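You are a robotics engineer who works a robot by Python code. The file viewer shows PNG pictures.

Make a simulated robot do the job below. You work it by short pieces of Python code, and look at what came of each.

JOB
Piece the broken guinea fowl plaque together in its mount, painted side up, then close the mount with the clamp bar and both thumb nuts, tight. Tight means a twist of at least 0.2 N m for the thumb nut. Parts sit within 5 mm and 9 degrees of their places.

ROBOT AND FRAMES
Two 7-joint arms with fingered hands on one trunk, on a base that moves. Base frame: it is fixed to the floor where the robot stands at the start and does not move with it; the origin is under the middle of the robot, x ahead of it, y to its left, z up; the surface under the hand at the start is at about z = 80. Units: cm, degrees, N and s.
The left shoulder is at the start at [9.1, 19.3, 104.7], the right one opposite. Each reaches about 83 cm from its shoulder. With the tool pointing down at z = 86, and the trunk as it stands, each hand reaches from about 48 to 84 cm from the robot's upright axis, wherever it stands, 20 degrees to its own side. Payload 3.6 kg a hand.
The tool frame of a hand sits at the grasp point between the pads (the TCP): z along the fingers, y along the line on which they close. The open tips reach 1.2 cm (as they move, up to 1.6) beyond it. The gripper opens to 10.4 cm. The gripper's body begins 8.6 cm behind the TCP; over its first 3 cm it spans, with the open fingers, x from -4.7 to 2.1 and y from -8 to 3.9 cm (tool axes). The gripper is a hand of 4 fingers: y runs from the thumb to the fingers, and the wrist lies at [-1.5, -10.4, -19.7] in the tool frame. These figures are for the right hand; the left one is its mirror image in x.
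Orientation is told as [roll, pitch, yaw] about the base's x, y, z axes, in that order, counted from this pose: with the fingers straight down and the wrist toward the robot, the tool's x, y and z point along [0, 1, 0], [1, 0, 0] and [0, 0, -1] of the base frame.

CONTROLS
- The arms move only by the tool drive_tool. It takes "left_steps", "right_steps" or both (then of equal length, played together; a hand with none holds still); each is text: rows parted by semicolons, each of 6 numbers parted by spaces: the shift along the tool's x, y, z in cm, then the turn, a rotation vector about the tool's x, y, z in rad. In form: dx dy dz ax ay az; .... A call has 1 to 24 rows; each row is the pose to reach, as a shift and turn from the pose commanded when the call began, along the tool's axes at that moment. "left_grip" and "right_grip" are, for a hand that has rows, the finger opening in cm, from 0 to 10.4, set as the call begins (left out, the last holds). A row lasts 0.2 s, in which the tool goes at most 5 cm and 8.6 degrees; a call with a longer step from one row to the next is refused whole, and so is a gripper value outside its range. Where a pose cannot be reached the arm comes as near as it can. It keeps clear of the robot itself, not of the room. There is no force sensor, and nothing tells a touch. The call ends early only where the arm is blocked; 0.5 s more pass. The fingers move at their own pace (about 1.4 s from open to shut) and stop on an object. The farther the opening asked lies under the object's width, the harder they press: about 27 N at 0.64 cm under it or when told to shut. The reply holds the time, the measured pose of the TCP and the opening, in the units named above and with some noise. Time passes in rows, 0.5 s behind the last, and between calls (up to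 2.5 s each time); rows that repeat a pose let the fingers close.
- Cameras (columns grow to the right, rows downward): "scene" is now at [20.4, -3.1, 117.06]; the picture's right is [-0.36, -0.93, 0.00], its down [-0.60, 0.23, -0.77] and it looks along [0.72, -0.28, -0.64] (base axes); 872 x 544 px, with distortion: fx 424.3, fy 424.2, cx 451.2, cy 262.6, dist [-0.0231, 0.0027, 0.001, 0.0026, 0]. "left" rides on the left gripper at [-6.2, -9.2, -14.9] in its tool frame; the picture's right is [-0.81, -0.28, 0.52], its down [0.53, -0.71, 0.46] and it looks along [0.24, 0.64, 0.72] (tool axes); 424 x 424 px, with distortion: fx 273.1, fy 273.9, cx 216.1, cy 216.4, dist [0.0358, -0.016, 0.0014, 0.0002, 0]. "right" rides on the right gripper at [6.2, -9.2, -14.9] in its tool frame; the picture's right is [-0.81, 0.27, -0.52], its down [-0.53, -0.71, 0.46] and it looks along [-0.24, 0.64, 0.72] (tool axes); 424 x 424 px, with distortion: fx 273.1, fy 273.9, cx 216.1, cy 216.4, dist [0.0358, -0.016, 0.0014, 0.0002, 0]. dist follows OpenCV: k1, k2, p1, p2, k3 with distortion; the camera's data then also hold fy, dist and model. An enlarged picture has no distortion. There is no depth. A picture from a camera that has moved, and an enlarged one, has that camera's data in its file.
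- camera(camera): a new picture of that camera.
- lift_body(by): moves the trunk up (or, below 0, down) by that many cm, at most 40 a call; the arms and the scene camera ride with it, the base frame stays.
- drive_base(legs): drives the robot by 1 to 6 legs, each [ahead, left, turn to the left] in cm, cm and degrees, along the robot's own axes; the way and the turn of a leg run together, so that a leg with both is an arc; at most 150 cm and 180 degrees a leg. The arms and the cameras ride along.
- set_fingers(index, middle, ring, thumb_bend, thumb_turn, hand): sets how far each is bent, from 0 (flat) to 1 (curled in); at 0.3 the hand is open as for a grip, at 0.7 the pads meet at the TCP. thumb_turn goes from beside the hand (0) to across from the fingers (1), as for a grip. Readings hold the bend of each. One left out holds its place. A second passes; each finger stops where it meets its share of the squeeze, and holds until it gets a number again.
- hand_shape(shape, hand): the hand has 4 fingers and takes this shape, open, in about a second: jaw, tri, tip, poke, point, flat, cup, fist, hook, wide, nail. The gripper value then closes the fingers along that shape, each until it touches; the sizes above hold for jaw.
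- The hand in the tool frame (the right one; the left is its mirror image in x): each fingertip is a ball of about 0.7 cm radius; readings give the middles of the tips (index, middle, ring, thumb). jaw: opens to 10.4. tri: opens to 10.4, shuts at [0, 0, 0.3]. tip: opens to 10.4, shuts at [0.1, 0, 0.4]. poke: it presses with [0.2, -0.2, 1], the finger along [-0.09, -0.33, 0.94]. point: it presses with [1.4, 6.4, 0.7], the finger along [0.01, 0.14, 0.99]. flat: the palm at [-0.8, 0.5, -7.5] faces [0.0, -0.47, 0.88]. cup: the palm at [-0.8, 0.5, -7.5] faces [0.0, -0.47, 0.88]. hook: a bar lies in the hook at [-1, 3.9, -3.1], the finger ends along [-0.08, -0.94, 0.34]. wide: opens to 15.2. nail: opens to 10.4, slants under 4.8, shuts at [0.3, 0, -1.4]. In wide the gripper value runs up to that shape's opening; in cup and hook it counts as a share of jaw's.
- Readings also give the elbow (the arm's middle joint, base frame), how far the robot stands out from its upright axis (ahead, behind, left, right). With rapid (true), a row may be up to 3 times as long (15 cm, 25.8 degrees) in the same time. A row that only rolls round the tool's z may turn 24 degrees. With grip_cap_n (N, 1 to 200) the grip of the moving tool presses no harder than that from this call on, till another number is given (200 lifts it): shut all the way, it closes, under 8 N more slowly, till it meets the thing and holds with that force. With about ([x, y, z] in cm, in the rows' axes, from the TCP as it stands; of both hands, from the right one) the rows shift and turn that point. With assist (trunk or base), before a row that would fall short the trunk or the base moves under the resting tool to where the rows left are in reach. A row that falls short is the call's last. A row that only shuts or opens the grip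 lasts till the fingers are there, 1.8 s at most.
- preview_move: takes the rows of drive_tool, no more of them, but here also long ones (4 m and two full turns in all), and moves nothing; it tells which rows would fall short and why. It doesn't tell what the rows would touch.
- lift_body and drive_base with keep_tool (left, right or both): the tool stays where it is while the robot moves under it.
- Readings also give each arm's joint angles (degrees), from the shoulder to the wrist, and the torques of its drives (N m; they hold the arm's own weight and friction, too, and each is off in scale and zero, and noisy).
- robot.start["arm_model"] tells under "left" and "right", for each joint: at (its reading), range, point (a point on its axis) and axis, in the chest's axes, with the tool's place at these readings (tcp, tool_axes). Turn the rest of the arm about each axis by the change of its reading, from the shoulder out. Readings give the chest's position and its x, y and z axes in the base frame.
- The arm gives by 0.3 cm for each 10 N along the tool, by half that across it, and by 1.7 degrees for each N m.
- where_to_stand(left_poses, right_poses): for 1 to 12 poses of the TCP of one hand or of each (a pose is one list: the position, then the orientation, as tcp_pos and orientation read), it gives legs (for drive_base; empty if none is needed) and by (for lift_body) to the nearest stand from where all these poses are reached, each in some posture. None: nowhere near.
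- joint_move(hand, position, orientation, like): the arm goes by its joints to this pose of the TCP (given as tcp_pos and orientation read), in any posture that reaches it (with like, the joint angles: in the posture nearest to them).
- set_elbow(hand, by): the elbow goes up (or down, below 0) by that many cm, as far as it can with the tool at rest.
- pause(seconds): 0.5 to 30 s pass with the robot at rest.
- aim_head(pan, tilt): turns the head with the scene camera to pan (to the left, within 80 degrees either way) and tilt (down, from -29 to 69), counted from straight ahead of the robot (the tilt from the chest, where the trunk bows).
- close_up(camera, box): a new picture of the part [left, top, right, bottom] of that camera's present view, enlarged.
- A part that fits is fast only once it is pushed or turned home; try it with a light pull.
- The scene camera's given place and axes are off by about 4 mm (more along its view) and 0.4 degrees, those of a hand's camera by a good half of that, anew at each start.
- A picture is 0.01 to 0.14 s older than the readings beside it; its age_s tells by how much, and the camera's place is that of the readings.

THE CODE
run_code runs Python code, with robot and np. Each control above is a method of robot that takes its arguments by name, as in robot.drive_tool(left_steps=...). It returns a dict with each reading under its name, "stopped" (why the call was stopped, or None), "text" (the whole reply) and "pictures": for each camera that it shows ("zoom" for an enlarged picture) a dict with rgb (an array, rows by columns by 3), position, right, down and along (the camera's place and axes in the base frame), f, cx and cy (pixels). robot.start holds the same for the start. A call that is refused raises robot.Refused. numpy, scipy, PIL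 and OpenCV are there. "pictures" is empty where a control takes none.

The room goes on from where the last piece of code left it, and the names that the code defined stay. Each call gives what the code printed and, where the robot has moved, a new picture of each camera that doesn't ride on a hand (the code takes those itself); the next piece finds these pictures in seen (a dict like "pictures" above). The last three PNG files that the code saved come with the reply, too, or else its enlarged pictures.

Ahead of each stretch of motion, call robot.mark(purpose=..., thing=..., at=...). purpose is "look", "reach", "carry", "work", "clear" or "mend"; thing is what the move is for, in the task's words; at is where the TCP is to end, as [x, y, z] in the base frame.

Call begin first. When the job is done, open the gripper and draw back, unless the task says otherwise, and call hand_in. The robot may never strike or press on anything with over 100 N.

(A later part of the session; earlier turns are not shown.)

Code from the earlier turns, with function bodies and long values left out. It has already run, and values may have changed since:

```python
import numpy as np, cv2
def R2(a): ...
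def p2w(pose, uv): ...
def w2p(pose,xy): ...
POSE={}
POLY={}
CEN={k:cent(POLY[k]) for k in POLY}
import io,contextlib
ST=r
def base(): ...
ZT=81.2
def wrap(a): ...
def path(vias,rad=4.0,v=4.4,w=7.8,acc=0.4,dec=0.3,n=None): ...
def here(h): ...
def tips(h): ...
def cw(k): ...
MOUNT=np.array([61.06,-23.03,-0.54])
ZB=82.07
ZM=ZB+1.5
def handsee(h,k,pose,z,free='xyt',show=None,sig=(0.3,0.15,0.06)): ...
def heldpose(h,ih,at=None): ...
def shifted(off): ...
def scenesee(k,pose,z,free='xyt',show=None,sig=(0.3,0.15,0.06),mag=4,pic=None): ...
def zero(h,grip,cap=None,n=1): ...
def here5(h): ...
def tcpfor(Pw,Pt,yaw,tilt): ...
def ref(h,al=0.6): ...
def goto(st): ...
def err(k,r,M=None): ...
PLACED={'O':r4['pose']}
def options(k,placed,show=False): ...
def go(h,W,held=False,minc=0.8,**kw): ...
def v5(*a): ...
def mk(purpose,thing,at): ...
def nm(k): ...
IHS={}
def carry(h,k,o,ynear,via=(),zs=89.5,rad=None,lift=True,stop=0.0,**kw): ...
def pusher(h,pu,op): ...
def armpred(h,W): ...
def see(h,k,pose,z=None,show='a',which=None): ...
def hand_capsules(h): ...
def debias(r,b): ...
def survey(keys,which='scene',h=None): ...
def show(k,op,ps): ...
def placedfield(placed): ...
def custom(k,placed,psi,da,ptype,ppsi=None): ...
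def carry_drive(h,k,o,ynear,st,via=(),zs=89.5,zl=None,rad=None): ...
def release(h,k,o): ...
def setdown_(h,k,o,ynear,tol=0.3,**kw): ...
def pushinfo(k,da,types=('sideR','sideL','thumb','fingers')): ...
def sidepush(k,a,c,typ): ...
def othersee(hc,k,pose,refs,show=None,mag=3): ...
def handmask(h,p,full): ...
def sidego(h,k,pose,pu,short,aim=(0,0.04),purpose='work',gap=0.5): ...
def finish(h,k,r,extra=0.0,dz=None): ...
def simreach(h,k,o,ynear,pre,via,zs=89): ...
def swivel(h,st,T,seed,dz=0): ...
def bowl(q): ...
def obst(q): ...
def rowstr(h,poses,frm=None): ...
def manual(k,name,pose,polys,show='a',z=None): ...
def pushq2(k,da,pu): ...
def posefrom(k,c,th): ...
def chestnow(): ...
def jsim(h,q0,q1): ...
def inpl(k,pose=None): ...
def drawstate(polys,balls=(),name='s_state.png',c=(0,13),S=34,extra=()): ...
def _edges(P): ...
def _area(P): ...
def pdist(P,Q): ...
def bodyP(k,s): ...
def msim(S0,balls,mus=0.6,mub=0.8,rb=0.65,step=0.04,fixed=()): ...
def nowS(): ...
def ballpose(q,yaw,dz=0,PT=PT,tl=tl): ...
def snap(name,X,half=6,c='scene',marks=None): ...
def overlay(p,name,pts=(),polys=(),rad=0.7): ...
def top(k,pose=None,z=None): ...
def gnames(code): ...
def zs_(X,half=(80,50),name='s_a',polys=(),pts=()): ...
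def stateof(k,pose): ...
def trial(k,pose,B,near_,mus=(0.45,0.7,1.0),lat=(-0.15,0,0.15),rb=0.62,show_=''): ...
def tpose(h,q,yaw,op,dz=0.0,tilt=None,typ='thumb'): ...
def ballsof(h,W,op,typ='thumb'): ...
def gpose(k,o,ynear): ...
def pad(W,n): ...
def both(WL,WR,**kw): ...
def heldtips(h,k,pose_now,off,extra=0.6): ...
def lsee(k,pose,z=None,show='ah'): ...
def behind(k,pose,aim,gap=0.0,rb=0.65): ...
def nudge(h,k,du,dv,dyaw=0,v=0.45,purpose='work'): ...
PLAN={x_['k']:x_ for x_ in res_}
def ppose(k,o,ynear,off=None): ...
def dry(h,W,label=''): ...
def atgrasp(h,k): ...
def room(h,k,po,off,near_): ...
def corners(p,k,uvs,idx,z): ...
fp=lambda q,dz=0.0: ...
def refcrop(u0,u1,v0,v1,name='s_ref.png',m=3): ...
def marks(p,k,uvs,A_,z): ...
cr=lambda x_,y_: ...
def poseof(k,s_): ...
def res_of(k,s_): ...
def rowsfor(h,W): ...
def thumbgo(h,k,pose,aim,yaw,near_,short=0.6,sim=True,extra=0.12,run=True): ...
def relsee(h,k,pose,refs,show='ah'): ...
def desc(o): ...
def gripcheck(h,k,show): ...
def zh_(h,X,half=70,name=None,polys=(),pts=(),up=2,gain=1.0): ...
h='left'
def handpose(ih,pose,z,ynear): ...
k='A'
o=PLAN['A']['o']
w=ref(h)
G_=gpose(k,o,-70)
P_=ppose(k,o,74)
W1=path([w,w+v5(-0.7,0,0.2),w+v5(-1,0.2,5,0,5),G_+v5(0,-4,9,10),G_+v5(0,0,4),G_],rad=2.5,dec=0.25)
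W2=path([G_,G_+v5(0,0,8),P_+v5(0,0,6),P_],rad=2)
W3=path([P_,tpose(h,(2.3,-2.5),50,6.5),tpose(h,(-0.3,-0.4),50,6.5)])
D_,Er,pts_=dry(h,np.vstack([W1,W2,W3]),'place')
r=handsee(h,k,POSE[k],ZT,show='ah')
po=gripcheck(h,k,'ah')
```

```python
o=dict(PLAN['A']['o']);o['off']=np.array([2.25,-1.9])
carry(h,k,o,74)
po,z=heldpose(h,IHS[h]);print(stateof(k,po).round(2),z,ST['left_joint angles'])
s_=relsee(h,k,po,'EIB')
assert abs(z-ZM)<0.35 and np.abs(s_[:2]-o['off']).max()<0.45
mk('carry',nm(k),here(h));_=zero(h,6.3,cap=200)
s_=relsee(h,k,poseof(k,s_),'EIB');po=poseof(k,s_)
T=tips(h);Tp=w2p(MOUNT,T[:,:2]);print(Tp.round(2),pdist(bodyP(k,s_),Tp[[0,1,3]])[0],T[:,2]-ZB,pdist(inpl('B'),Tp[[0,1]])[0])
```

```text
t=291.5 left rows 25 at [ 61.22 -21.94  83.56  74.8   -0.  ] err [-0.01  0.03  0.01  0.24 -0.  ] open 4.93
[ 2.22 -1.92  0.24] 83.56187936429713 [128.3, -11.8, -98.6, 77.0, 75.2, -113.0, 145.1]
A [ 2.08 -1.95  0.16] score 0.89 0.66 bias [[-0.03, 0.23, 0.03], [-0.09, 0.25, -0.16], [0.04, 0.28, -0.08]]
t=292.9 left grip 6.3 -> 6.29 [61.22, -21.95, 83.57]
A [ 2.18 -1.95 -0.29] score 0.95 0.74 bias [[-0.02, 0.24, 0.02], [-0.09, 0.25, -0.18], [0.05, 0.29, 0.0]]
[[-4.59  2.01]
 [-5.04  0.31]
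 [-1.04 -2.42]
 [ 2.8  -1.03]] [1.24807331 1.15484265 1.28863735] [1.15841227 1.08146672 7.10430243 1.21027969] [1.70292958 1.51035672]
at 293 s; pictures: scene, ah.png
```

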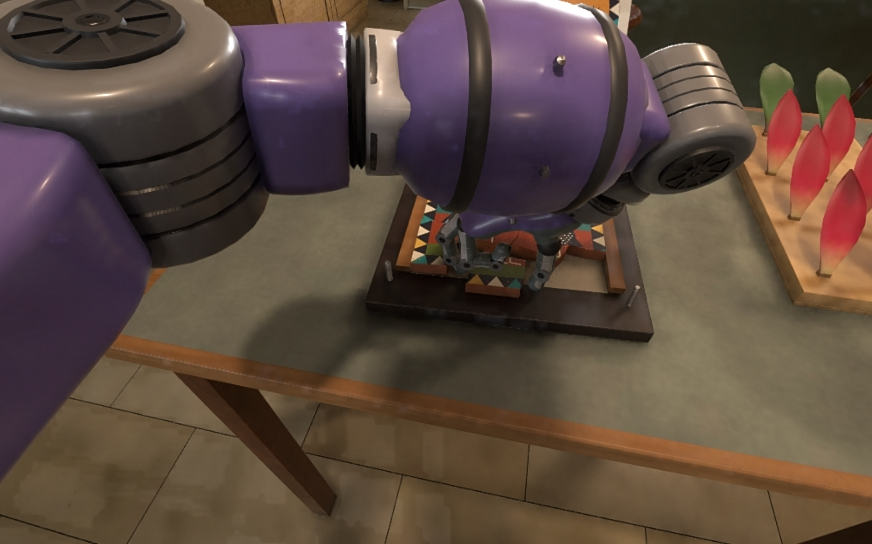

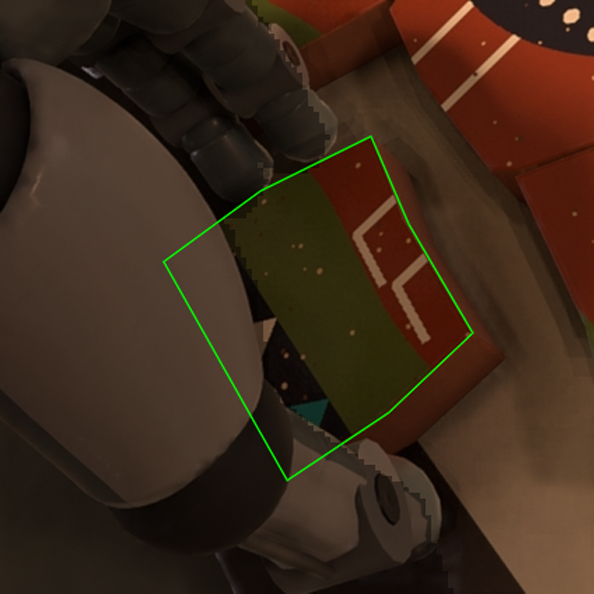

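```python
aim=np.array([-0.02,0.06]);d=aim-s_[:2];L=np.linalg.norm(d);d/=L;v3=bodyP(k,s_)[1];q=v3-0.68*d;print(d,L,q,(CEN[k]-POLY[k][1])/np.linalg.norm(CEN[k]-POLY[k][1]))
trial(k,po,[q-0.5*d,q+L*d],'BEI',mus=(0.4,0.7),rb=0.68,lat=(-0.25,0,0.25),show_='BE')
op=ST[h+'_opening'];w=ref(h);b0=ballsof(h,[w],op)[0]
V=[w,tpose(h,b0[:2]+[-0.15,0.03],w[3],op,0.2),tpose(h,q-0.75*d+[0.1,0.1],54,op,0.05),tpose(h,q-0.3*d,50,op)]
W=np.vstack([path(V[:2],v=2.0,acc=0.8,dec=0.8),path(V[1:],rad=0.2,v=1.0,acc=0.8,dec=0.8),path([V[-1],tpose(h,q+(L-0.6)*d,50,op)],v=0.7,acc=0.9,dec=0.4)])
bb=ballsof(h,W,op);print(np.c_[bb,pdist(bodyP(k,s_),bb[:,:2])[0]].round(2).tolist())
mk('work',nm(k)+': push it home',W[-1]);go(h,W,al=0)
s_=relsee(h,k,shifted(aim-0.6*d),'EIB')
```

```text
[-0.73741505  0.67543989] 2.9796838683564784 [ 1.83441111 -2.37453515] [-0.7571082  0.6532895]
  mu 0.4 A(-0.19,0.11,1) B(-0.10,0.09,1) E(0.07,0.02,0) f1 | A(-0.07,0.01,1) B(-0.09,0.09,1) E(0.07,0.02,1) f1 | A(0.09,-0.13,1) B(-0.09,0.09,1) E(0.07,0.02,1) f1
  mu 0.7 A(-0.19,0.11,1) B(-0.10,0.09,1) E(0.07,0.02,0) f1 | A(-0.07,0.01,1) B(-0.09,0.09,1) E(0.07,0.02,1) f1 | A(0.09,-0.13,1) B(-0.09,0.09,1) E(0.07,0.02,1) f1
[[2.65, -0.83, 1.2, 1.11], [2.59, -0.82, 1.23, 1.05], [2.52, -0.8, 1.25, 0.98], [2.56, -1.35, 1.21, 1.11], [2.55, -2.01, 1.16, 1.22], [2.5, -2.65, 1.11, 1.38], [2.06, -2.58, 1.05, 0.98], [1.62, -2.18, 1.05, 0.39], [1.14, -1.74, 1.05, -0.18], [0.66, -1.3, 1.05, -0.61], [0.27, -0.94, 1.05, -0.97], [0.08, -0.77, 1.05, -1.14]]
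t=295.8 left rows 12 at [ 62.77 -20.21  84.41  50.1  -13.9 ] err [ 0.11  0.07  0.07  0.1  -0.05] open 6.31
A [ 0.47 -0.41  0.91] score 0.95 0.84 bias [[-0.16, 0.32, 0.08], [-0.14, 0.31, 0.01]]
at 296 s; pictures: scene, ah.png
```

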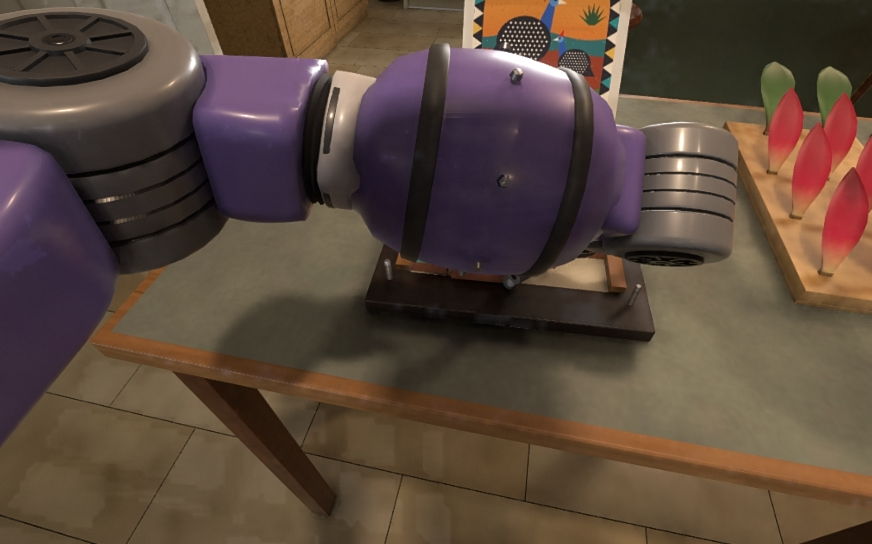

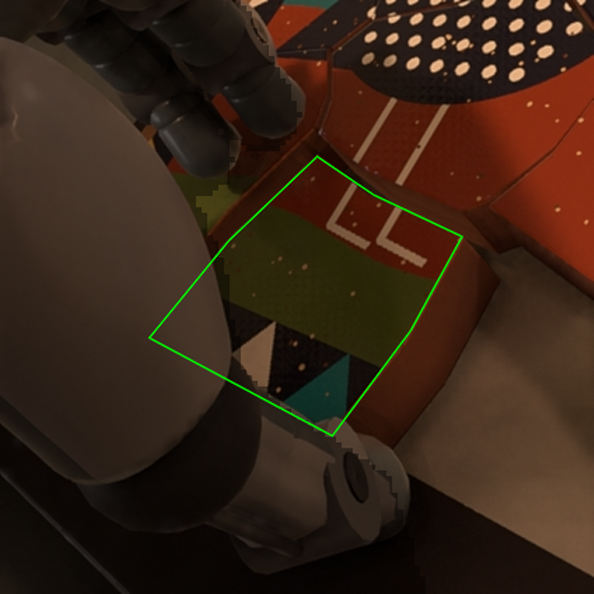

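```python
nudge(h,k,-0.53,0.47)
s_=relsee(h,k,MOUNT,'EI');PLACED['A']=poseof('A',s_)
# plan L from a turned stand
def relW(st,W):  # world rows -> the same base-relative rows at the present base
    b_=base();out=np.array(W,float).copy();out[:,:2]=b_[:2]+(out[:,:2]-st[:2])@R2(b_[2]-st[2]).T;out[:,3]+=b_[2]-st[2];return out
pl=list('OKMJPGNHDCEFIBA');opL=options('L',pl)
for st3 in ([11.4,-25,-15],[11.4,-25,-8],[12,-32,-5],[12,-36,0]):
    st3=np.array(st3,float);oL=opL[-5];GL=gpose('L',oL,-47);PL=ppose('L',oL,-5);w0=ref('right')
    W=np.vstack([path([w0,relW(st3,[GL+v5(0,0,8)])[0],relW(st3,[GL])[0]],rad=3)]);n1=len(W)
    W=np.vstack([W,relW(st3,path([GL,GL+v5(0,0,8),PL+v5(0,0,6),PL,PL+v5(0,0,1,0,-15)],rad=1))])
    Q_,Er,pts_=armpred('right',W);D_=np.degrees(Q_);print(st3,'pick',D_[n1-1].round(),'place',D_[-1].round(),'maxJ2',D_[:,1].max().round(),'maxJ4',D_[:,3].max().round(),Er.max().round(2))
```

```text
t=296.6 left rows 3 at [ 63.16 -19.84  84.48  50.1  -13.9 ] err [ 0.02 -0.08  0.14  0.1  -0.05] open 6.31
A [-0.05  0.09 -0.01] score 0.93 0.85 bias [[0.15, 0.12, 0.08], [0.06, 0.15, -0.2]]
[ 11.4 -25.  -15. ] pick [118.  75. -93. 130.  46. -84.  92.] place [ 125.   16. -100.  121.   34.  -90.  101.] maxJ2 93.0 maxJ4 133.0 0.0
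[ 11.4 -25.   -8. ] pick [118.  87. -93. 134.  45. -82.  92.] place [ 125.   24. -100.  127.   33.  -93.  103.] maxJ2 94.0 maxJ4 138.0 0.0
[ 12. -32.  -5.] pick [117.  82. -94. 143.  44. -94. 105.] place [ 131.   13. -105.  122.   39.  -96.  114.] maxJ2 95.0 maxJ4 144.0 0.36
[ 12. -36.   0.] pick [117.  83. -95. 144.  45. -99. 113.] place [ 133.   10. -107.  120.   43.  -97.  119.] maxJ2 95.0 maxJ4 144.0 5.21
at 297 s; pictures: scene, ah.png
```

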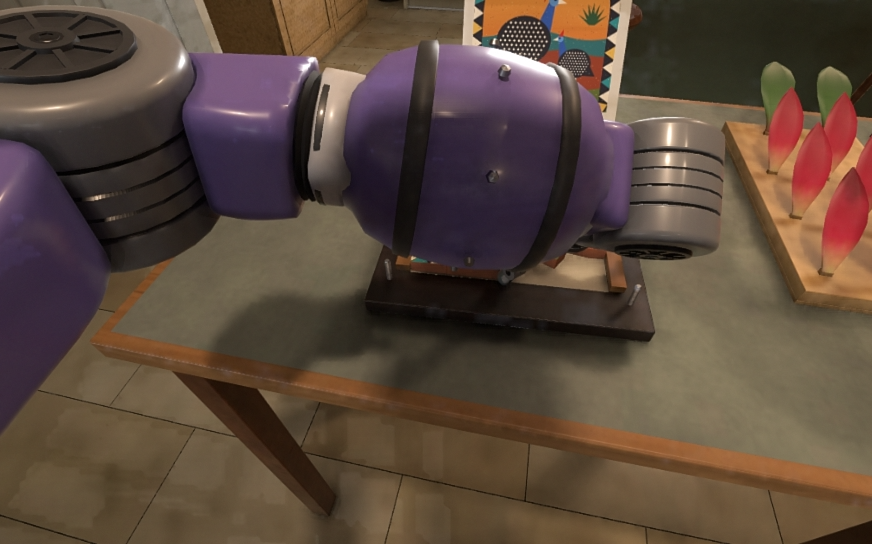

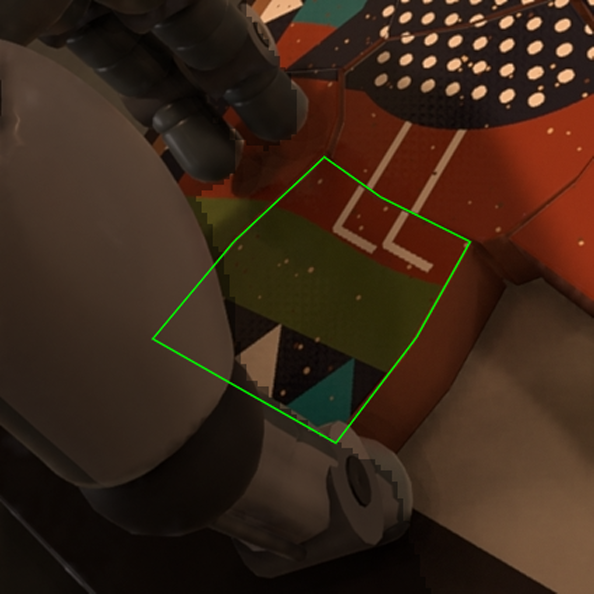

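```python
w=ref(h);st_=base();pk=st_[:2]+R2(st_[2])@np.array([43,40.]);E_=v5(pk,102,5,0)
W=path([w,w+v5(-0.5,-0.55,0.2),w+v5(-0.7,-0.7,5,0,5),v5(56,-4,98,25,0),E_],rad=2.5,v=4.6)
mk('clear',nm('A'),E_);go(h,W,grip={h:7.0});print(ST['left_joint angles'])
h='right';k='L';o=opL[-5];G_=gpose(k,o,-47)
mk('reach',nm(k),G_);goto(np.array([11.4,-25,-15.]))
survey('ABEIF')
with contextlib.redirect_stdout(io.StringIO()): r=scenesee(k,POSE[k],ZT,mag=6)
print(r['cen']-cw(k),wrap(r['pose'][2]-POSE[k][2]),r['score'],here5('right'),desc(o))
```

```text
t=300.1 left rows 15 at [ 42.88  24.68 101.81   5.2   -0.1 ] err [ 0.05  0.08 -0.19  0.2  -0.1 ] open 6.91
[140.2, 93.2, -73.0, 113.7, 95.1, -83.2, 12.4]
base [11.24, -25.23, -14.8] t 302.0 chest [18.35, -26.88, 106.79]
A [-0.1   0.07 -0.02] (1.00,1.00); B [-0.1   0.12  1.28] (0.99,1.00); E [0.07 0.04 0.56] (1.00,1.00); I [0.04 0.03 1.72] (1.00,1.00); F [ 0.02 -0.03 -0.02] (0.99,1.00); 
[-0.01971112  0.02211903] -0.14497885868263438 0.9960015009998097 [ 41.88 -77.67 102.12 -29.8   -0.2 ] {'psi': -5, 'b': -0.0, 'ang': 5.0, 'w': 4.79, 'g': [7.89, 2.41], 'tips': [[7.62, -0.67], [8.96, 5.36], [7.36, 5.63]], 'a': [0.09, 1.0], 'cost': 0.5, 'L': 2.4, 'da': np.int64(-5), 'off': [-0.21, -2.39], 'tot': 3.08}
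at 302 s; pictures: scene, 1055_zoom.png, 1057_zoom.png, 1059_zoom.png
```

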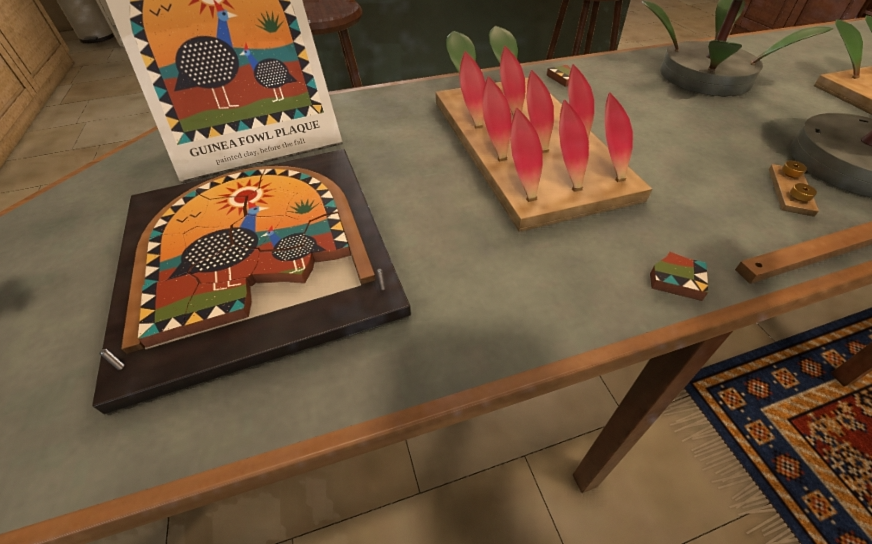

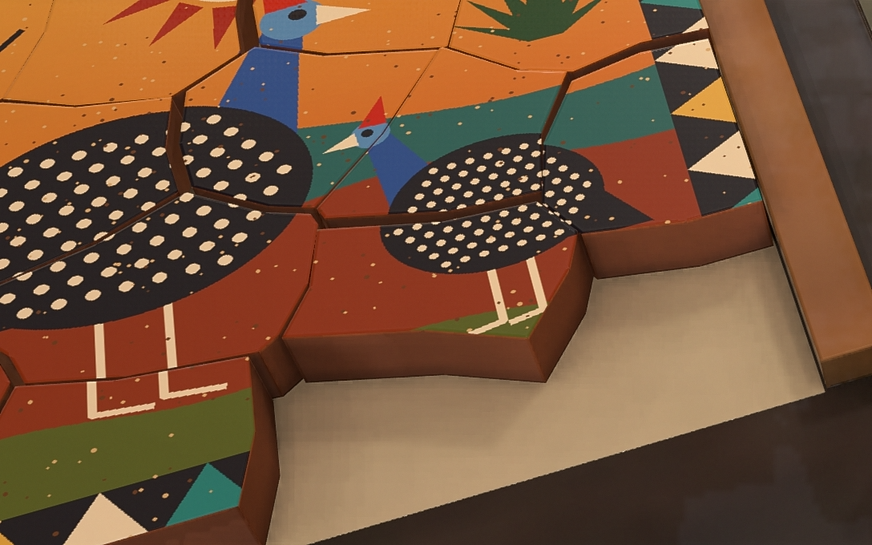

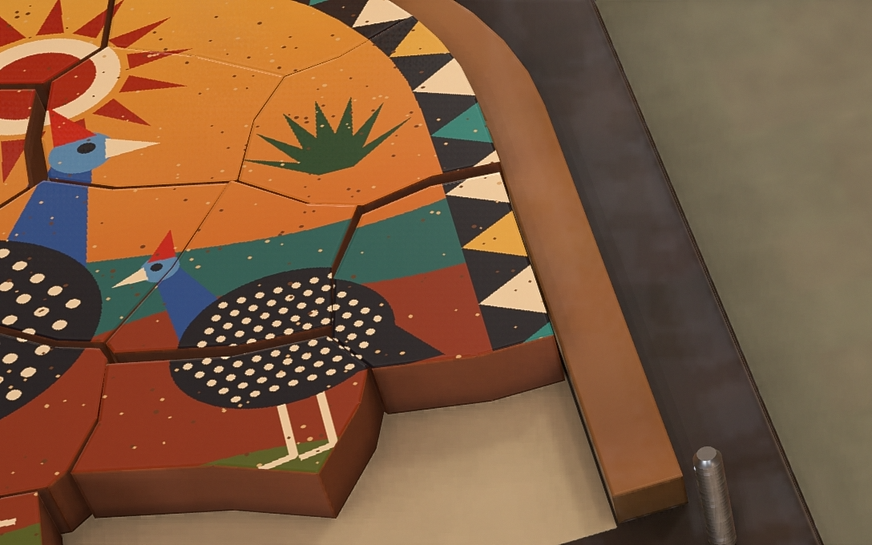

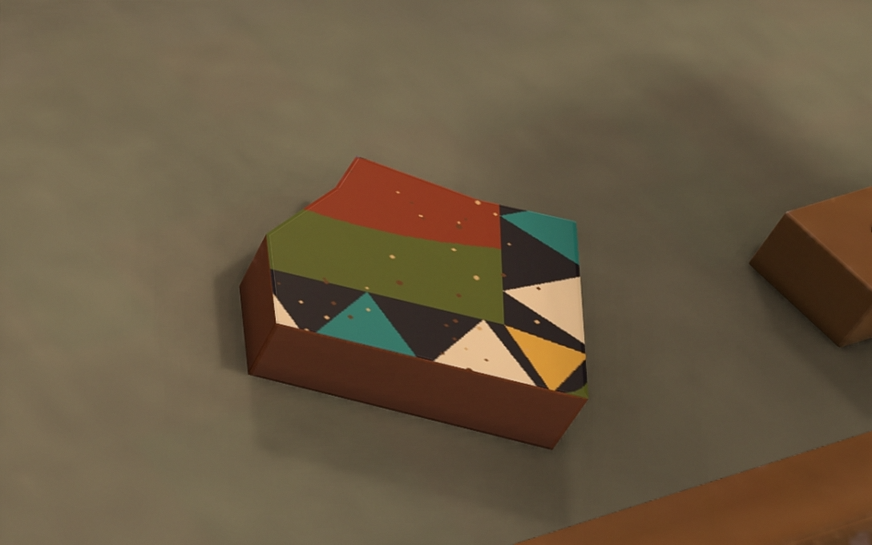

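```python
zs_([56.3,-92.8,82],half=(73,45.5),name='s_n1');zs_([47.4,-77,81],half=(73,45.5),name='s_bar1');zs_([59.65,-35.55,83.5],half=(73,45.5),name='s_sr1')
```

```text
at 302 s; pictures: s_n1.png, s_bar1.png, s_sr1.png
```

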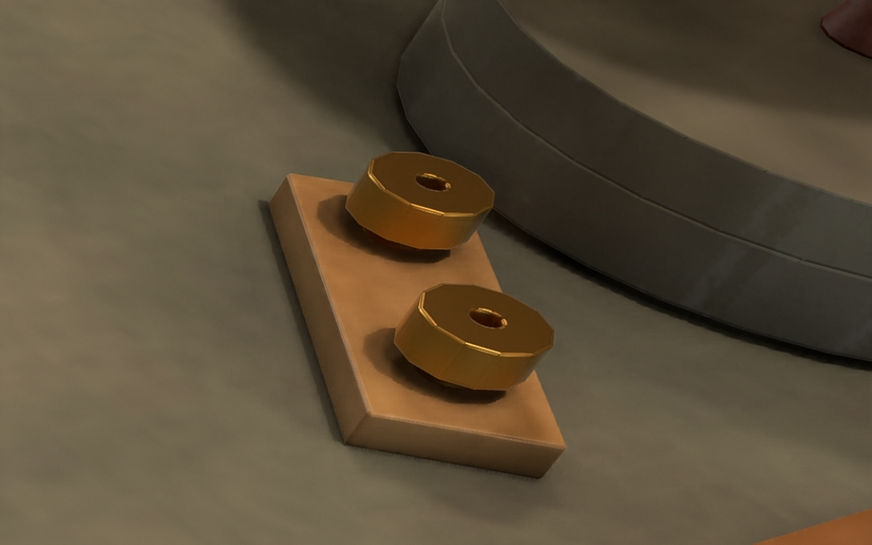

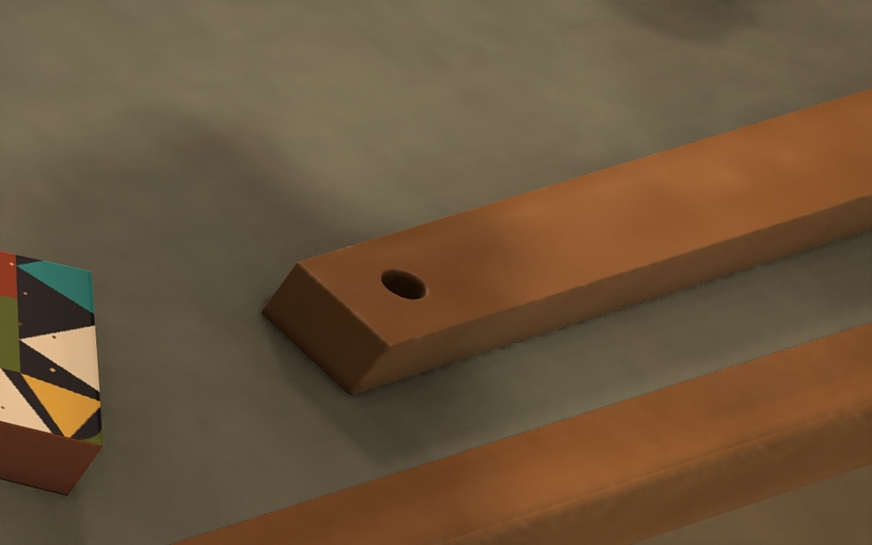

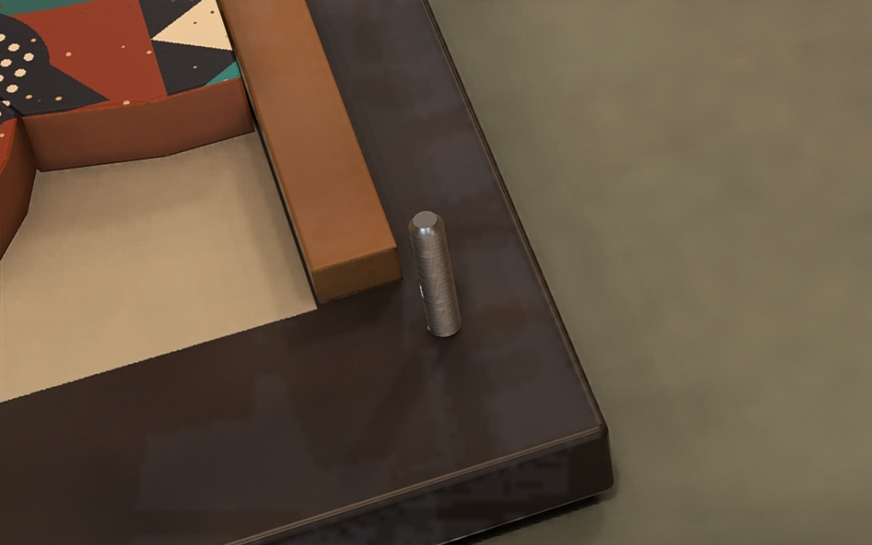

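```python
w=ref(h);W1=path([w,G_+v5(-1,-1.5,9),G_],rad=4,dec=0.22);D_,Er,pts_=dry(h,W1,'pick');print(D_[:,1].round())
mk('reach',nm(k),G_);go(h,W1,grip={h:6.7},cap=200);atgrasp(h,k)
r=handsee(h,k,POSE[k],ZT);print(r['cen']-cw(k))
T=tips(h);dd=pdist(p2w(r['pose'],POLY[k]),T[[0,1,3],:2])[0];assert dd.min()>1.0 and dd.max()<2.2
_=zero(h,0,cap=10);po=gripcheck(h,k,'ah')
for off in ((-0.3,-2.5),(-0.42,-2.7)): room(h,k,po,np.array(off),'IF')
```

```text
pick rows 9 max err 0.0 at 6 max joint step 12.0 end [119.0, 75.0, -93.0, 130.0, 46.0, -84.0, 92.0] {}
[93. 92. 88. 84. 79. 77. 76. 75. 75.]
t=304.3 right rows 9 at [ 49.78 -67.    81.16 -46.9    0.1 ] err [-0.07  0.02 -0.18  0.13  0.1 ] open 6.53
tips to outline [1.61, 1.71, 1.82] z [0.84 0.75 0.87] [125.5, 74.4, -100.9, 130.0, 46.0, -82.3, 93.4]
right cam L: cen [ 49.7  -66.83] th -42.21 z 81.46 tilt [0. 0.] score 0.949 seen 0.68
[-0.06105905  0.09787552]
t=305.8 right grip 0 -> 4.45 [49.75, -67.04, 81.13]
right cam L: cen [ 49.7 -66.8] th -42.18 z 81.46 tilt [0. 0.] score 0.943 seen 0.60
moved [-0.06  0.13] -0.2 tips to outline [0.46, 0.47, 0.67] {'d': array([-3.12743284,  7.76251327]), 'th': np.float64(4.722111701568203), 'dz': np.float64(0.33187936429712295)}
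[[7.23, 2.85], [8.87, 2.63], [7.44, -3.14]] [('I', 1.69), ('F', 2.09)] rim 1.75
[[7.28, 3.45], [8.92, 3.23], [7.39, -3.74]] [('I', 1.4), ('F', 1.49)] rim 1.7
piece to [('I', 1.02), ('F', 2.56)] rim 0.45
[[7.11, 2.65], [8.75, 2.43], [7.32, -3.34]] [('I', 1.7), ('F', 2.3)] rim 1.87
[[7.16, 3.25], [8.8, 3.03], [7.27, -3.94]] [('I', 1.4), ('F', 1.69)] rim 1.82
piece to [('I', 1.03), ('F', 2.76)] rim 0.57
at 306 s; pictures: scene, ah.png
```

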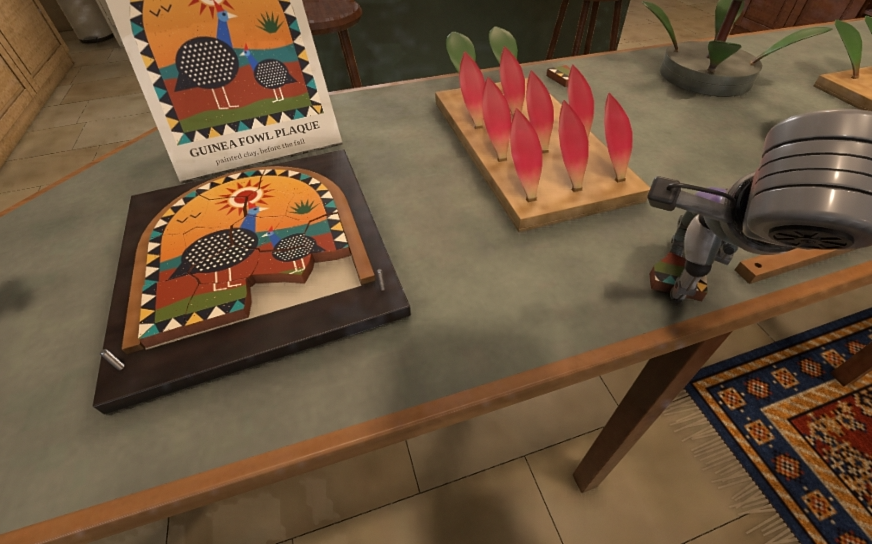

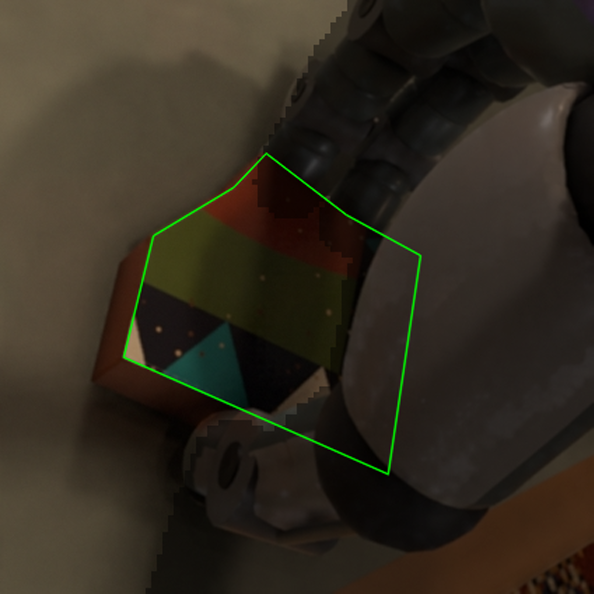

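```python
IHS[h]['dz']=0.22;o=dict(opL[-5]);o['off']=np.array([-0.38,-2.65])
carry(h,k,o,-5)
po,z=heldpose(h,IHS[h]);print(stateof(k,po).round(2),z,ST['right_joint angles'])
s_=relsee(h,k,po,'AI')
assert abs(z-ZM)<0.35 and np.abs(s_[:2]-o['off']).max()<0.4
mk('carry',nm(k),here(h));_=zero(h,5.7,cap=200)
s_=relsee(h,k,poseof(k,s_),'AI');po=poseof(k,s_)
rs=scenesee(k,po,ZM,mag=6,show='as');print(None if rs is None else err(k,rs))
T=tips(h);Tp=w2p(MOUNT,T[:,:2]);print(Tp.round(2),pdist(bodyP(k,s_),Tp[[0,1,3]])[0],T[:,2]-ZB,pdist(inpl('I'),Tp[[0,1]])[0])
W=thumbgo(h,k,po,(0.07,0.07),-5,'IFN',run=False);_=dry(h,W)
```

```text
clearance {'petals': (4.7, 5)}
t=309.2 right rows 15 at [ 60.86 -30.68  83.36  -5.3   -0.1 ] err [ 0.03 -0.04  0.03 -0.04 -0.1 ] open 4.19
[-0.34 -2.62 -0.04] 83.58 [126.6, 15.4, -97.1, 112.3, 51.6, -83.0, 92.0]
L [-0.28 -2.67  0.14] score 0.77 0.62 bias [[0.03, 0.04, -0.14], [0.1, 0.04, 0.02]]
t=310.7 right grip 5.7 -> 5.75 [60.82, -30.68, 83.4]
L [-0.27 -2.7   0.28] score 0.77 0.7 bias [[-0.13, -0.0, -0.05], [-0.07, -0.0, 0.07]]
scene L: cen [ 60.62 -30.54] th -0.12 z 83.57 tilt [0. 0.] score 0.977 seen 0.04
[-0.33 -2.66  0.42]
[[ 7.25  3.37]
 [ 8.88  3.48]
 [10.09 -1.05]
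 [ 7.36 -3.87]] [1.16209218 1.51951078 1.20393911] [0.942115   0.92298778 6.94766193 0.96708672] [1.41034621 2.87597711]
ball [ 7.25 -3.33] dir [0.12 0.99] L 2.79
  mu 0.5 L(0.11,0.05,-1) f1 | L(0.11,0.05,-1) f1 | L(0.03,0.06,1) f1
  mu 0.8 L(0.11,0.05,-1) f1 | L(0.11,0.05,-1) f1 | L(0.03,0.06,1) f1
[[7.38, -3.75, 1.07, 1.09], [7.38, -3.71, 1.17, 1.04], [7.38, -3.64, 1.25, 0.98], [7.24, -3.47, 1.09, 0.81], [7.33, -2.75, 1.08, 0.08], [7.41, -2.02, 1.07, -0.64], [7.49, -1.44, 1.06, -1.22], [7.52, -1.15, 1.05, -1.51]]
 rows 8 max err 0.0 at 2 max joint step 7.0 end [125.0, 16.0, -100.0, 116.0, 33.0, -85.0, 98.0] {}
at 311 s; pictures: scene, ah.png, as.png
```

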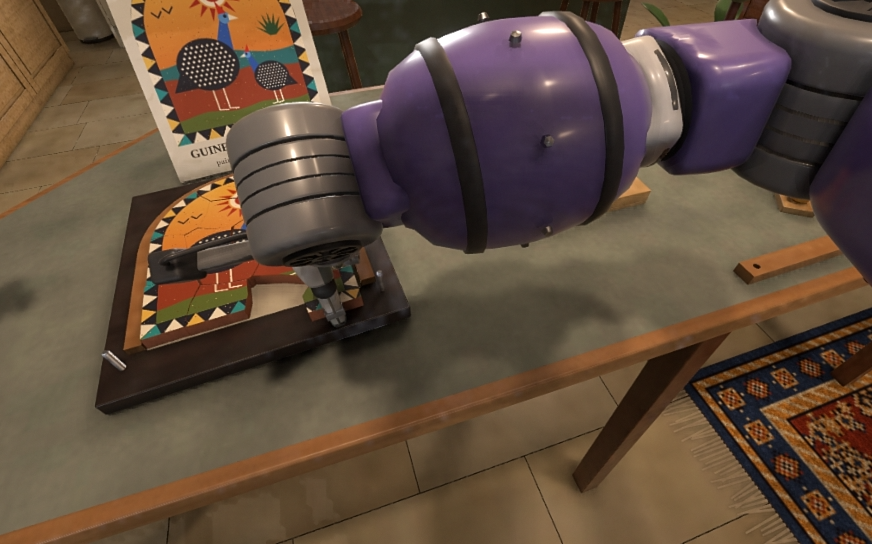

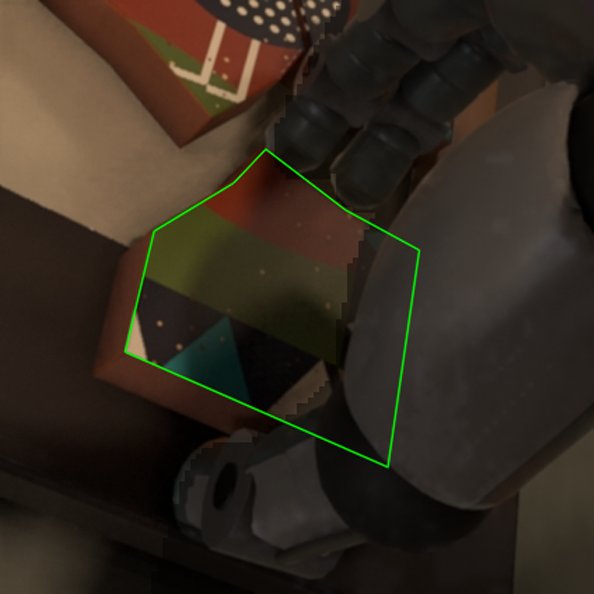

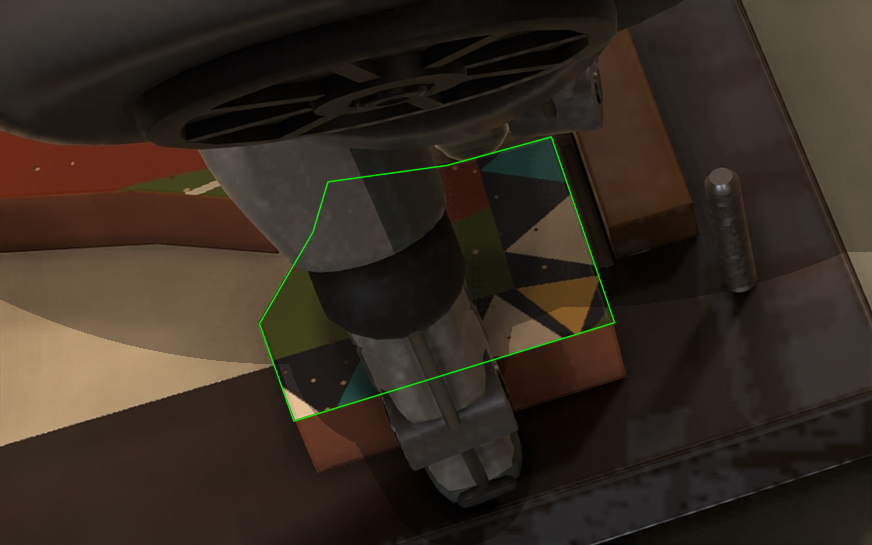

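```python
mk('work',nm(k)+': push it home',W[-1]);go(h,W,al=0)
exp=shifted(np.array([0.0,-0.5]));s_=relsee(h,k,exp,'AI')
p=zs_(np.r_[p2w(exp,CEN[k]),ZM],half=(73,45.5),polys=[top(k,poseof(k,s_),ZM)])
```

```text
t=312.6 right rows 8 at [ 63.23 -30.9   84.54  -5.3  -14.8 ] err [ 0.   -0.1   0.21 -0.3   0.11] open 5.75
L [-0.16 -0.58  1.09] score 0.67 0.77 bias [[0.01, -0.15, -0.17], [-0.01, -0.18, -0.25]]
at 313 s; pictures: scene, ah.png, s_a.png
```

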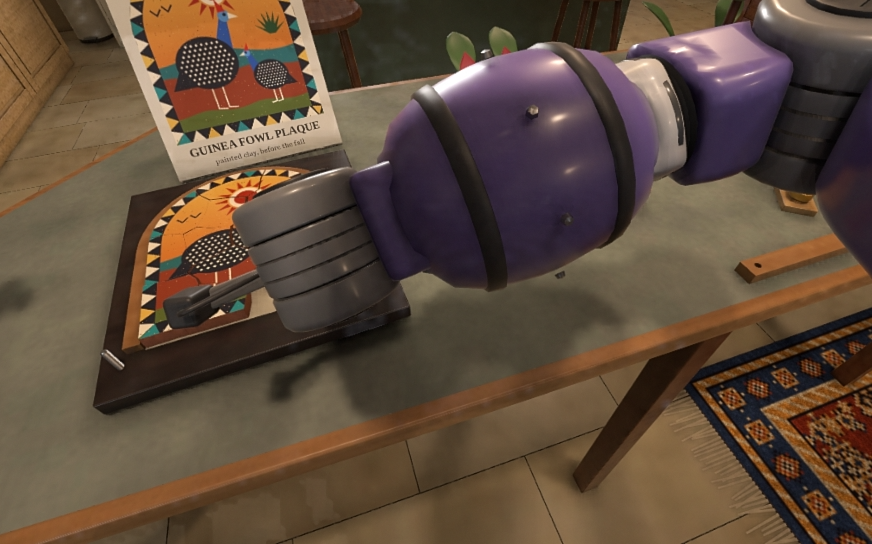

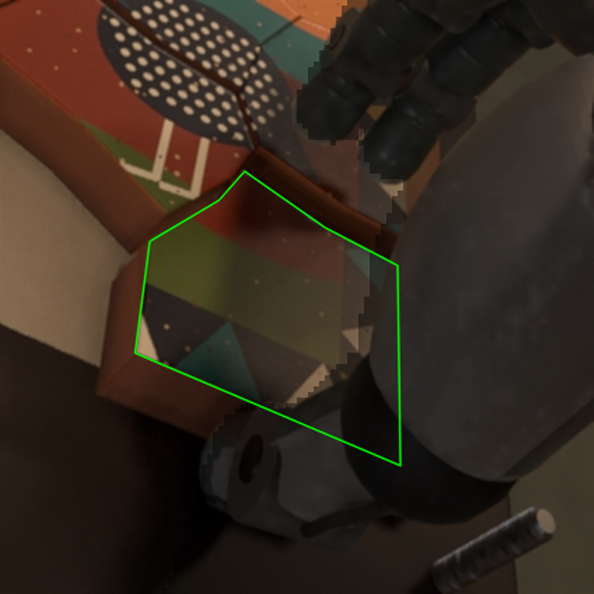

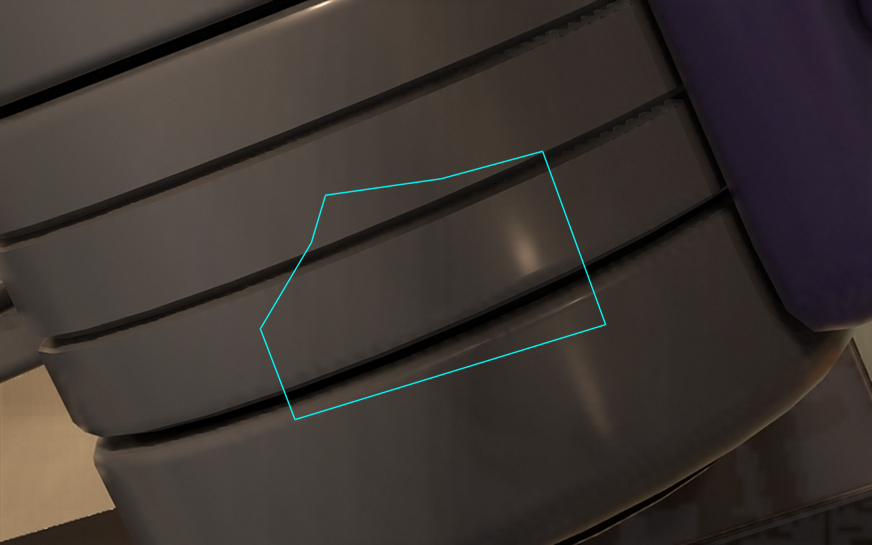

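```python
op=ST[h+'_opening'];bnow=ballsof(h,[here5(h)],op)[0][:2]+[0,0.16];dd=pdist(bodyP(k,s_),bnow[None])[0];print(bnow,dd)
for D_ in ((0.0,0.68),(0.12,0.68),(0.25,0.68)):
    print(D_);trial(k,poseof(k,s_),[bnow,bnow+D_],'IFN',mus=(0.6,),lat=(0,),rb=float(dd[0]),show_='IF')
nudge(h,k,0.14,0.68)
s_=relsee(h,k,MOUNT,'AI')
```

```text
[ 7.60256615 -0.9886507 ] [0.43583685]
(0.0, 0.68)
  mu 0.6 L(-0.13,0.09,0) I(-0.02,0.13,3) F(0.02,0.01,0) f2
(0.12, 0.68)
  mu 0.6 L(-0.05,0.10,1) I(0.02,0.05,2) F(0.02,0.03,1) f1
(0.25, 0.68)
  mu 0.6 L(0.02,0.10,3) I(0.03,0.04,2) F(0.02,0.05,2) f1
t=313.5 right rows 3 at [ 63.76 -31.06  84.44  -5.3  -14.9 ] err [-0.14 -0.11  0.11 -0.3   0.01] open 5.75
L [0.02 0.1  1.22] score 0.67 0.77 bias [[-0.11, -0.14, 0.04], [-0.12, -0.13, 0.0]]
at 314 s; pictures: scene, ah.png
```

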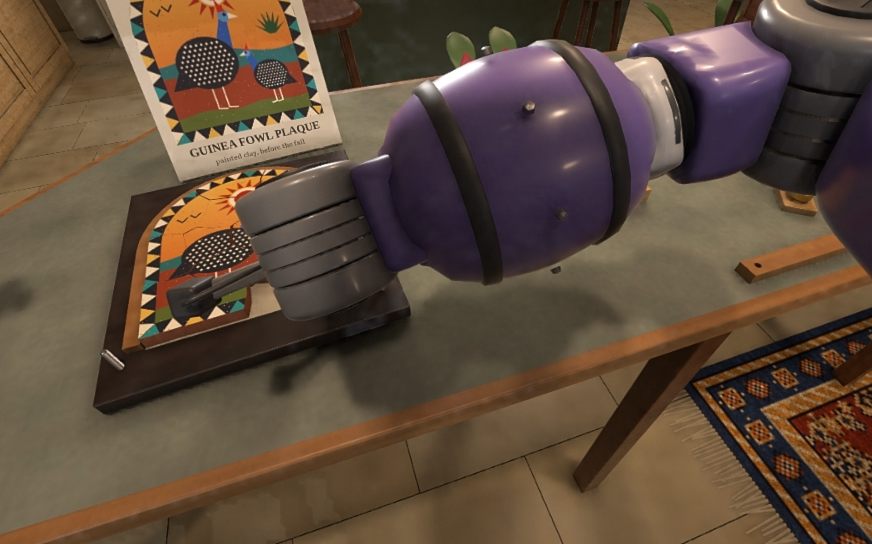

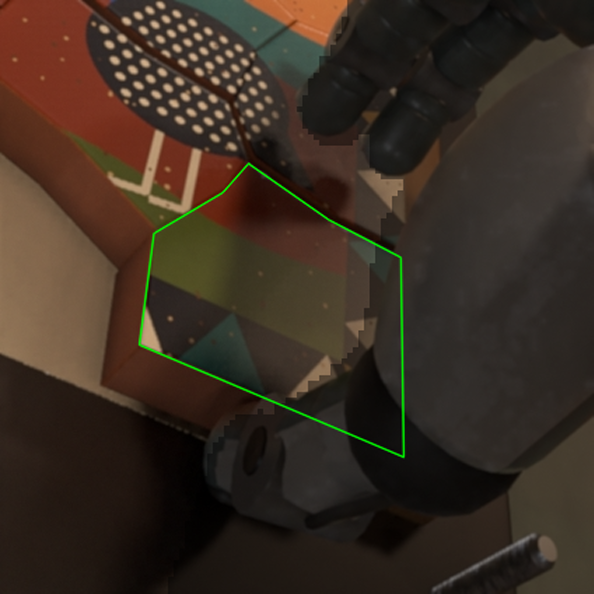

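```python
PLACED['L']=poseof('L',s_);k='Q';pl=list('OKMJPGNHDCEFIBAL');opQ=options('Q',pl);oQ=opQ[90];print(desc(oQ),oQ['push'],POLY['Q'].round(2).tolist(),CEN['Q'])
GQ=gpose('Q',oQ,6);PQ=ppose('Q',oQ,89);pu=sidepush('Q',(0.4,-0.7),(3.7,-0.7),'sideR');print(pu)
PT_,_t=pusher('right',pu,2*pu['s']-1.44);A0=tcpfor([*p2w(MOUNT,pu['pts'].mean(0)+(0,-4.1)),ZB+1.02],PT_,pu['psi']-0.5,0);A1=A0+v5(4.1,0,0,0,0);print(A0)
def backW(st,P_):  # points predicted at the present base -> world at stand st
    b_=base();out=np.array(P_,float).copy();out[...,:2]=st[:2]+(out[...,:2]-b_[:2])@R2(st[2]-b_[2]).T;return out
def armclear(pts):
    t=np.linspace(0,1,7)[None,:,None];best={}
    for nm_,a,b,r_ in (('fore',pts[:,3],pts[:,5],np.array([5,5.5,6.2,6.2,6.2,5.5,4.5])),('upper',pts[:,1],pts[:,3],np.full(7,5.5))):
        for n_,d_ in obst(a[:,None]+(b-a)[:,None]*t).items():
            v_=(d_-r_).min(1)
            if v_.min()<5: best[nm_+'-'+n_]=(float(v_.min().round(1)),int(v_.argmin()))
    return best
w0=ref('right');up=v5(w0[0]-1,w0[1]-4,100,-15,0)
for st4 in ([24,-50,15],[24,-52,8],[23,-55,5],[22,-58,10],[24,-55,0]):
    st4=np.array(st4,float);W0=path([w0,up]);upw=backW(st4,up[None,:3])[0]
    W1=relW(st4,path([v5(upw,st4[2],0),v5(90,-75,100,6,0),GQ+v5(0,0,14),GQ],rad=4));W2=relW(st4,path([GQ,GQ+v5(0,0,18),v5(66,-45,99,60,0),PQ+v5(0,0,6),PQ],rad=4));W3=relW(st4,path([PQ,A0,A1]))
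    W=np.vstack([W0,W1,W2,W3]);Q_,Er,pts_=armpred('right',W);D_=np.degrees(Q_);n1=len(W0)+len(W1)
    pv=robot.preview_move(right_steps=rowsfor('right',np.vstack([W0[-1:],W1[::4],W1[-1:],W2[::5],W2[-1:],relW(st4,[A0,A1])])))['text'].split('\n')[0][:150]
    print(st4,'pick',D_[n1-1].round(),'place',D_[n1+len(W2)-1].round(),'maxJ2',D_[:,1].max().round(),'maxJ4',D_[:,3].max().round(),Er.max().round(2),armclear(backW(st4,pts_[len(W0):])),pv)
```

```text
{'psi': 90, 'b': -0.0, 'ang': 6.76, 'w': 5.38, 'g': [2.19, 1.83], 'tips': [[5.58, 1.83], [-1.08, 2.64], [-1.32, 1.02]], 'a': [-1.0, 0.0], 'cost': 0.68, 'L': 3.6, 'da': np.int64(0), 'off': [0.0, -3.6], 'tot': 3.9} {'type': 'sideR', 'pts': array([[ 0.04293905, -0.67      ],
       [ 3.84293905, -0.67      ]]), 'psi': np.float64(102.9243789496262), 'an': np.float64(1.315812339233475e-14), 'base': np.float64(3.8), 's': np.float64(1.8520259177452134)} [[-0.8, 0.05], [5.08, 0.05], [4.82, 2.27], [2.53, 3.55], [0.02, 4.37], [-0.37, 4.05], [-0.38, 2.17]] [1.94293905 1.83420824]
{'type': 'sideR', 'pts': array([[ 0.4 , -0.67],
       [ 3.7 , -0.67]]), 'psi': np.float64(104.92451183043534), 's': np.float64(1.5945218719101975), 'an': 0, 'base': np.float64(3.3000000000000003)}
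[ 55.88160819 -25.13147873  83.44       104.42451183   0.        ]
[ 24. -50.  15.] pick [112.  63. -79.  58.  83. -50.   3.] place [115.  15. -85. 112.  67. -62.  24.] maxJ2 72.0 maxJ4 131.0 0.0 {'fore-petals': (2.0, 47), 'upper-petals': (1.7, 47)} every row is in reach
[ 24. -52.   8.] pick [114.  50. -79.  54.  79. -52.   5.] place [116.   3. -86. 102.  70. -60.  19.] maxJ2 59.0 maxJ4 124.0 0.0 {'fore-petals': (2.0, 45), 'upper-petals': (1.8, 45)} every row is in reach
[ 23. -55.   5.] pick [115.  41. -79.  48.  77. -52.   7.] place [116.  -6. -86.  91.  73. -59.  13.] maxJ2 49.0 maxJ4 117.0 0.0 {'fore-petals': (2.2, 44), 'upper-petals': (2.0, 44)} every row is in reach
[ 22. -58.  10.] pick [115.  47. -80.  54.  75. -52.  13.] place [116.  -5. -85.  87.  73. -58.  13.] maxJ2 53.0 maxJ4 115.0 0.0 {'fore-petals': (2.2, 44), 'fore-flower2': (4.9, 15), 'upper-petals': (2.1, 44), 'upper-flower2': (4.4, 15)} every row is in reach
[ 24. -55.   0.] pick [116.  34. -79.  46.  77. -52.   6.] place [116. -12. -87.  88.  75. -58.  12.] maxJ2 43.0 maxJ4 115.0 0.0 {'fore-petals': (2.4, 43), 'upper-petals': (2.4, 43)} every row is in reach
at 314 s; pictures: scene
```

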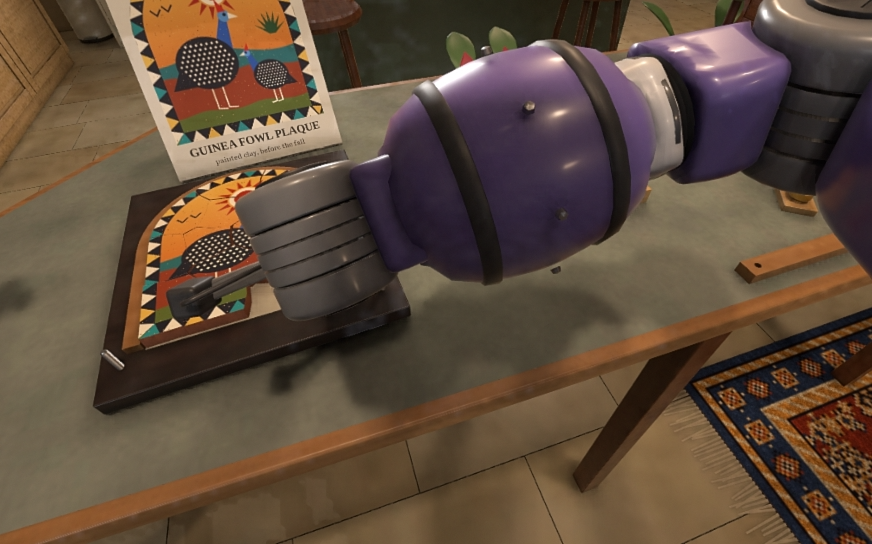

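```python
w=ref(h);up=v5(62,-39,100,-16,0)
W=path([w,w+v5(-0.7,0,0.2),w+v5(-1,0,5,0,5),up],rad=2.5,v=4.6)
mk('clear',nm('L'),up);go(h,W,grip={h:7.3},cap=200)
survey('LFIN')
mk('reach',nm('Q'),GQ);goto(np.array([24,-52,8.]))
print(here5('right'),here5('left'),ST['right_joint angles'])
with contextlib.redirect_stdout(io.StringIO()): r=scenesee(k,POSE[k],ZT,mag=6)
print(None if r is None else (r['cen']-cw(k),wrap(r['pose'][2]-POSE[k][2]),r['score'],r['frac']))
```

```text
t=315.5 right rows 7 at [ 62.05 -39.   100.05 -15.6   -0.1 ] err [ 0.05  0.    0.05  0.4  -0.1 ] open 7.34
L [0.02 0.12 1.19] (0.98,1.00); F [0.06 0.3  1.07] (0.99,1.00); I [0.05 0.03 1.68] (1.00,1.00); N [0.08 0.26 0.96] (0.99,1.00); 
base [23.65, -51.68, 7.9] t 318.5 chest [31.08, -50.76, 106.89]
[ 76.   -45.15  99.95   7.     0.  ] [ 61.56  -6.42 101.82  -2.    -0.3 ] [143.9, 25.4, -85.5, 108.1, 73.4, -92.3, 82.4]
(array([ 0.14121798, -0.13745144]), np.float64(0.0005911445505262236), np.float64(0.9827591722613167), np.float64(1.0))
at 318 s; pictures: scene, 1125_zoom.png, 1127_zoom.png, 1130_zoom.png
```

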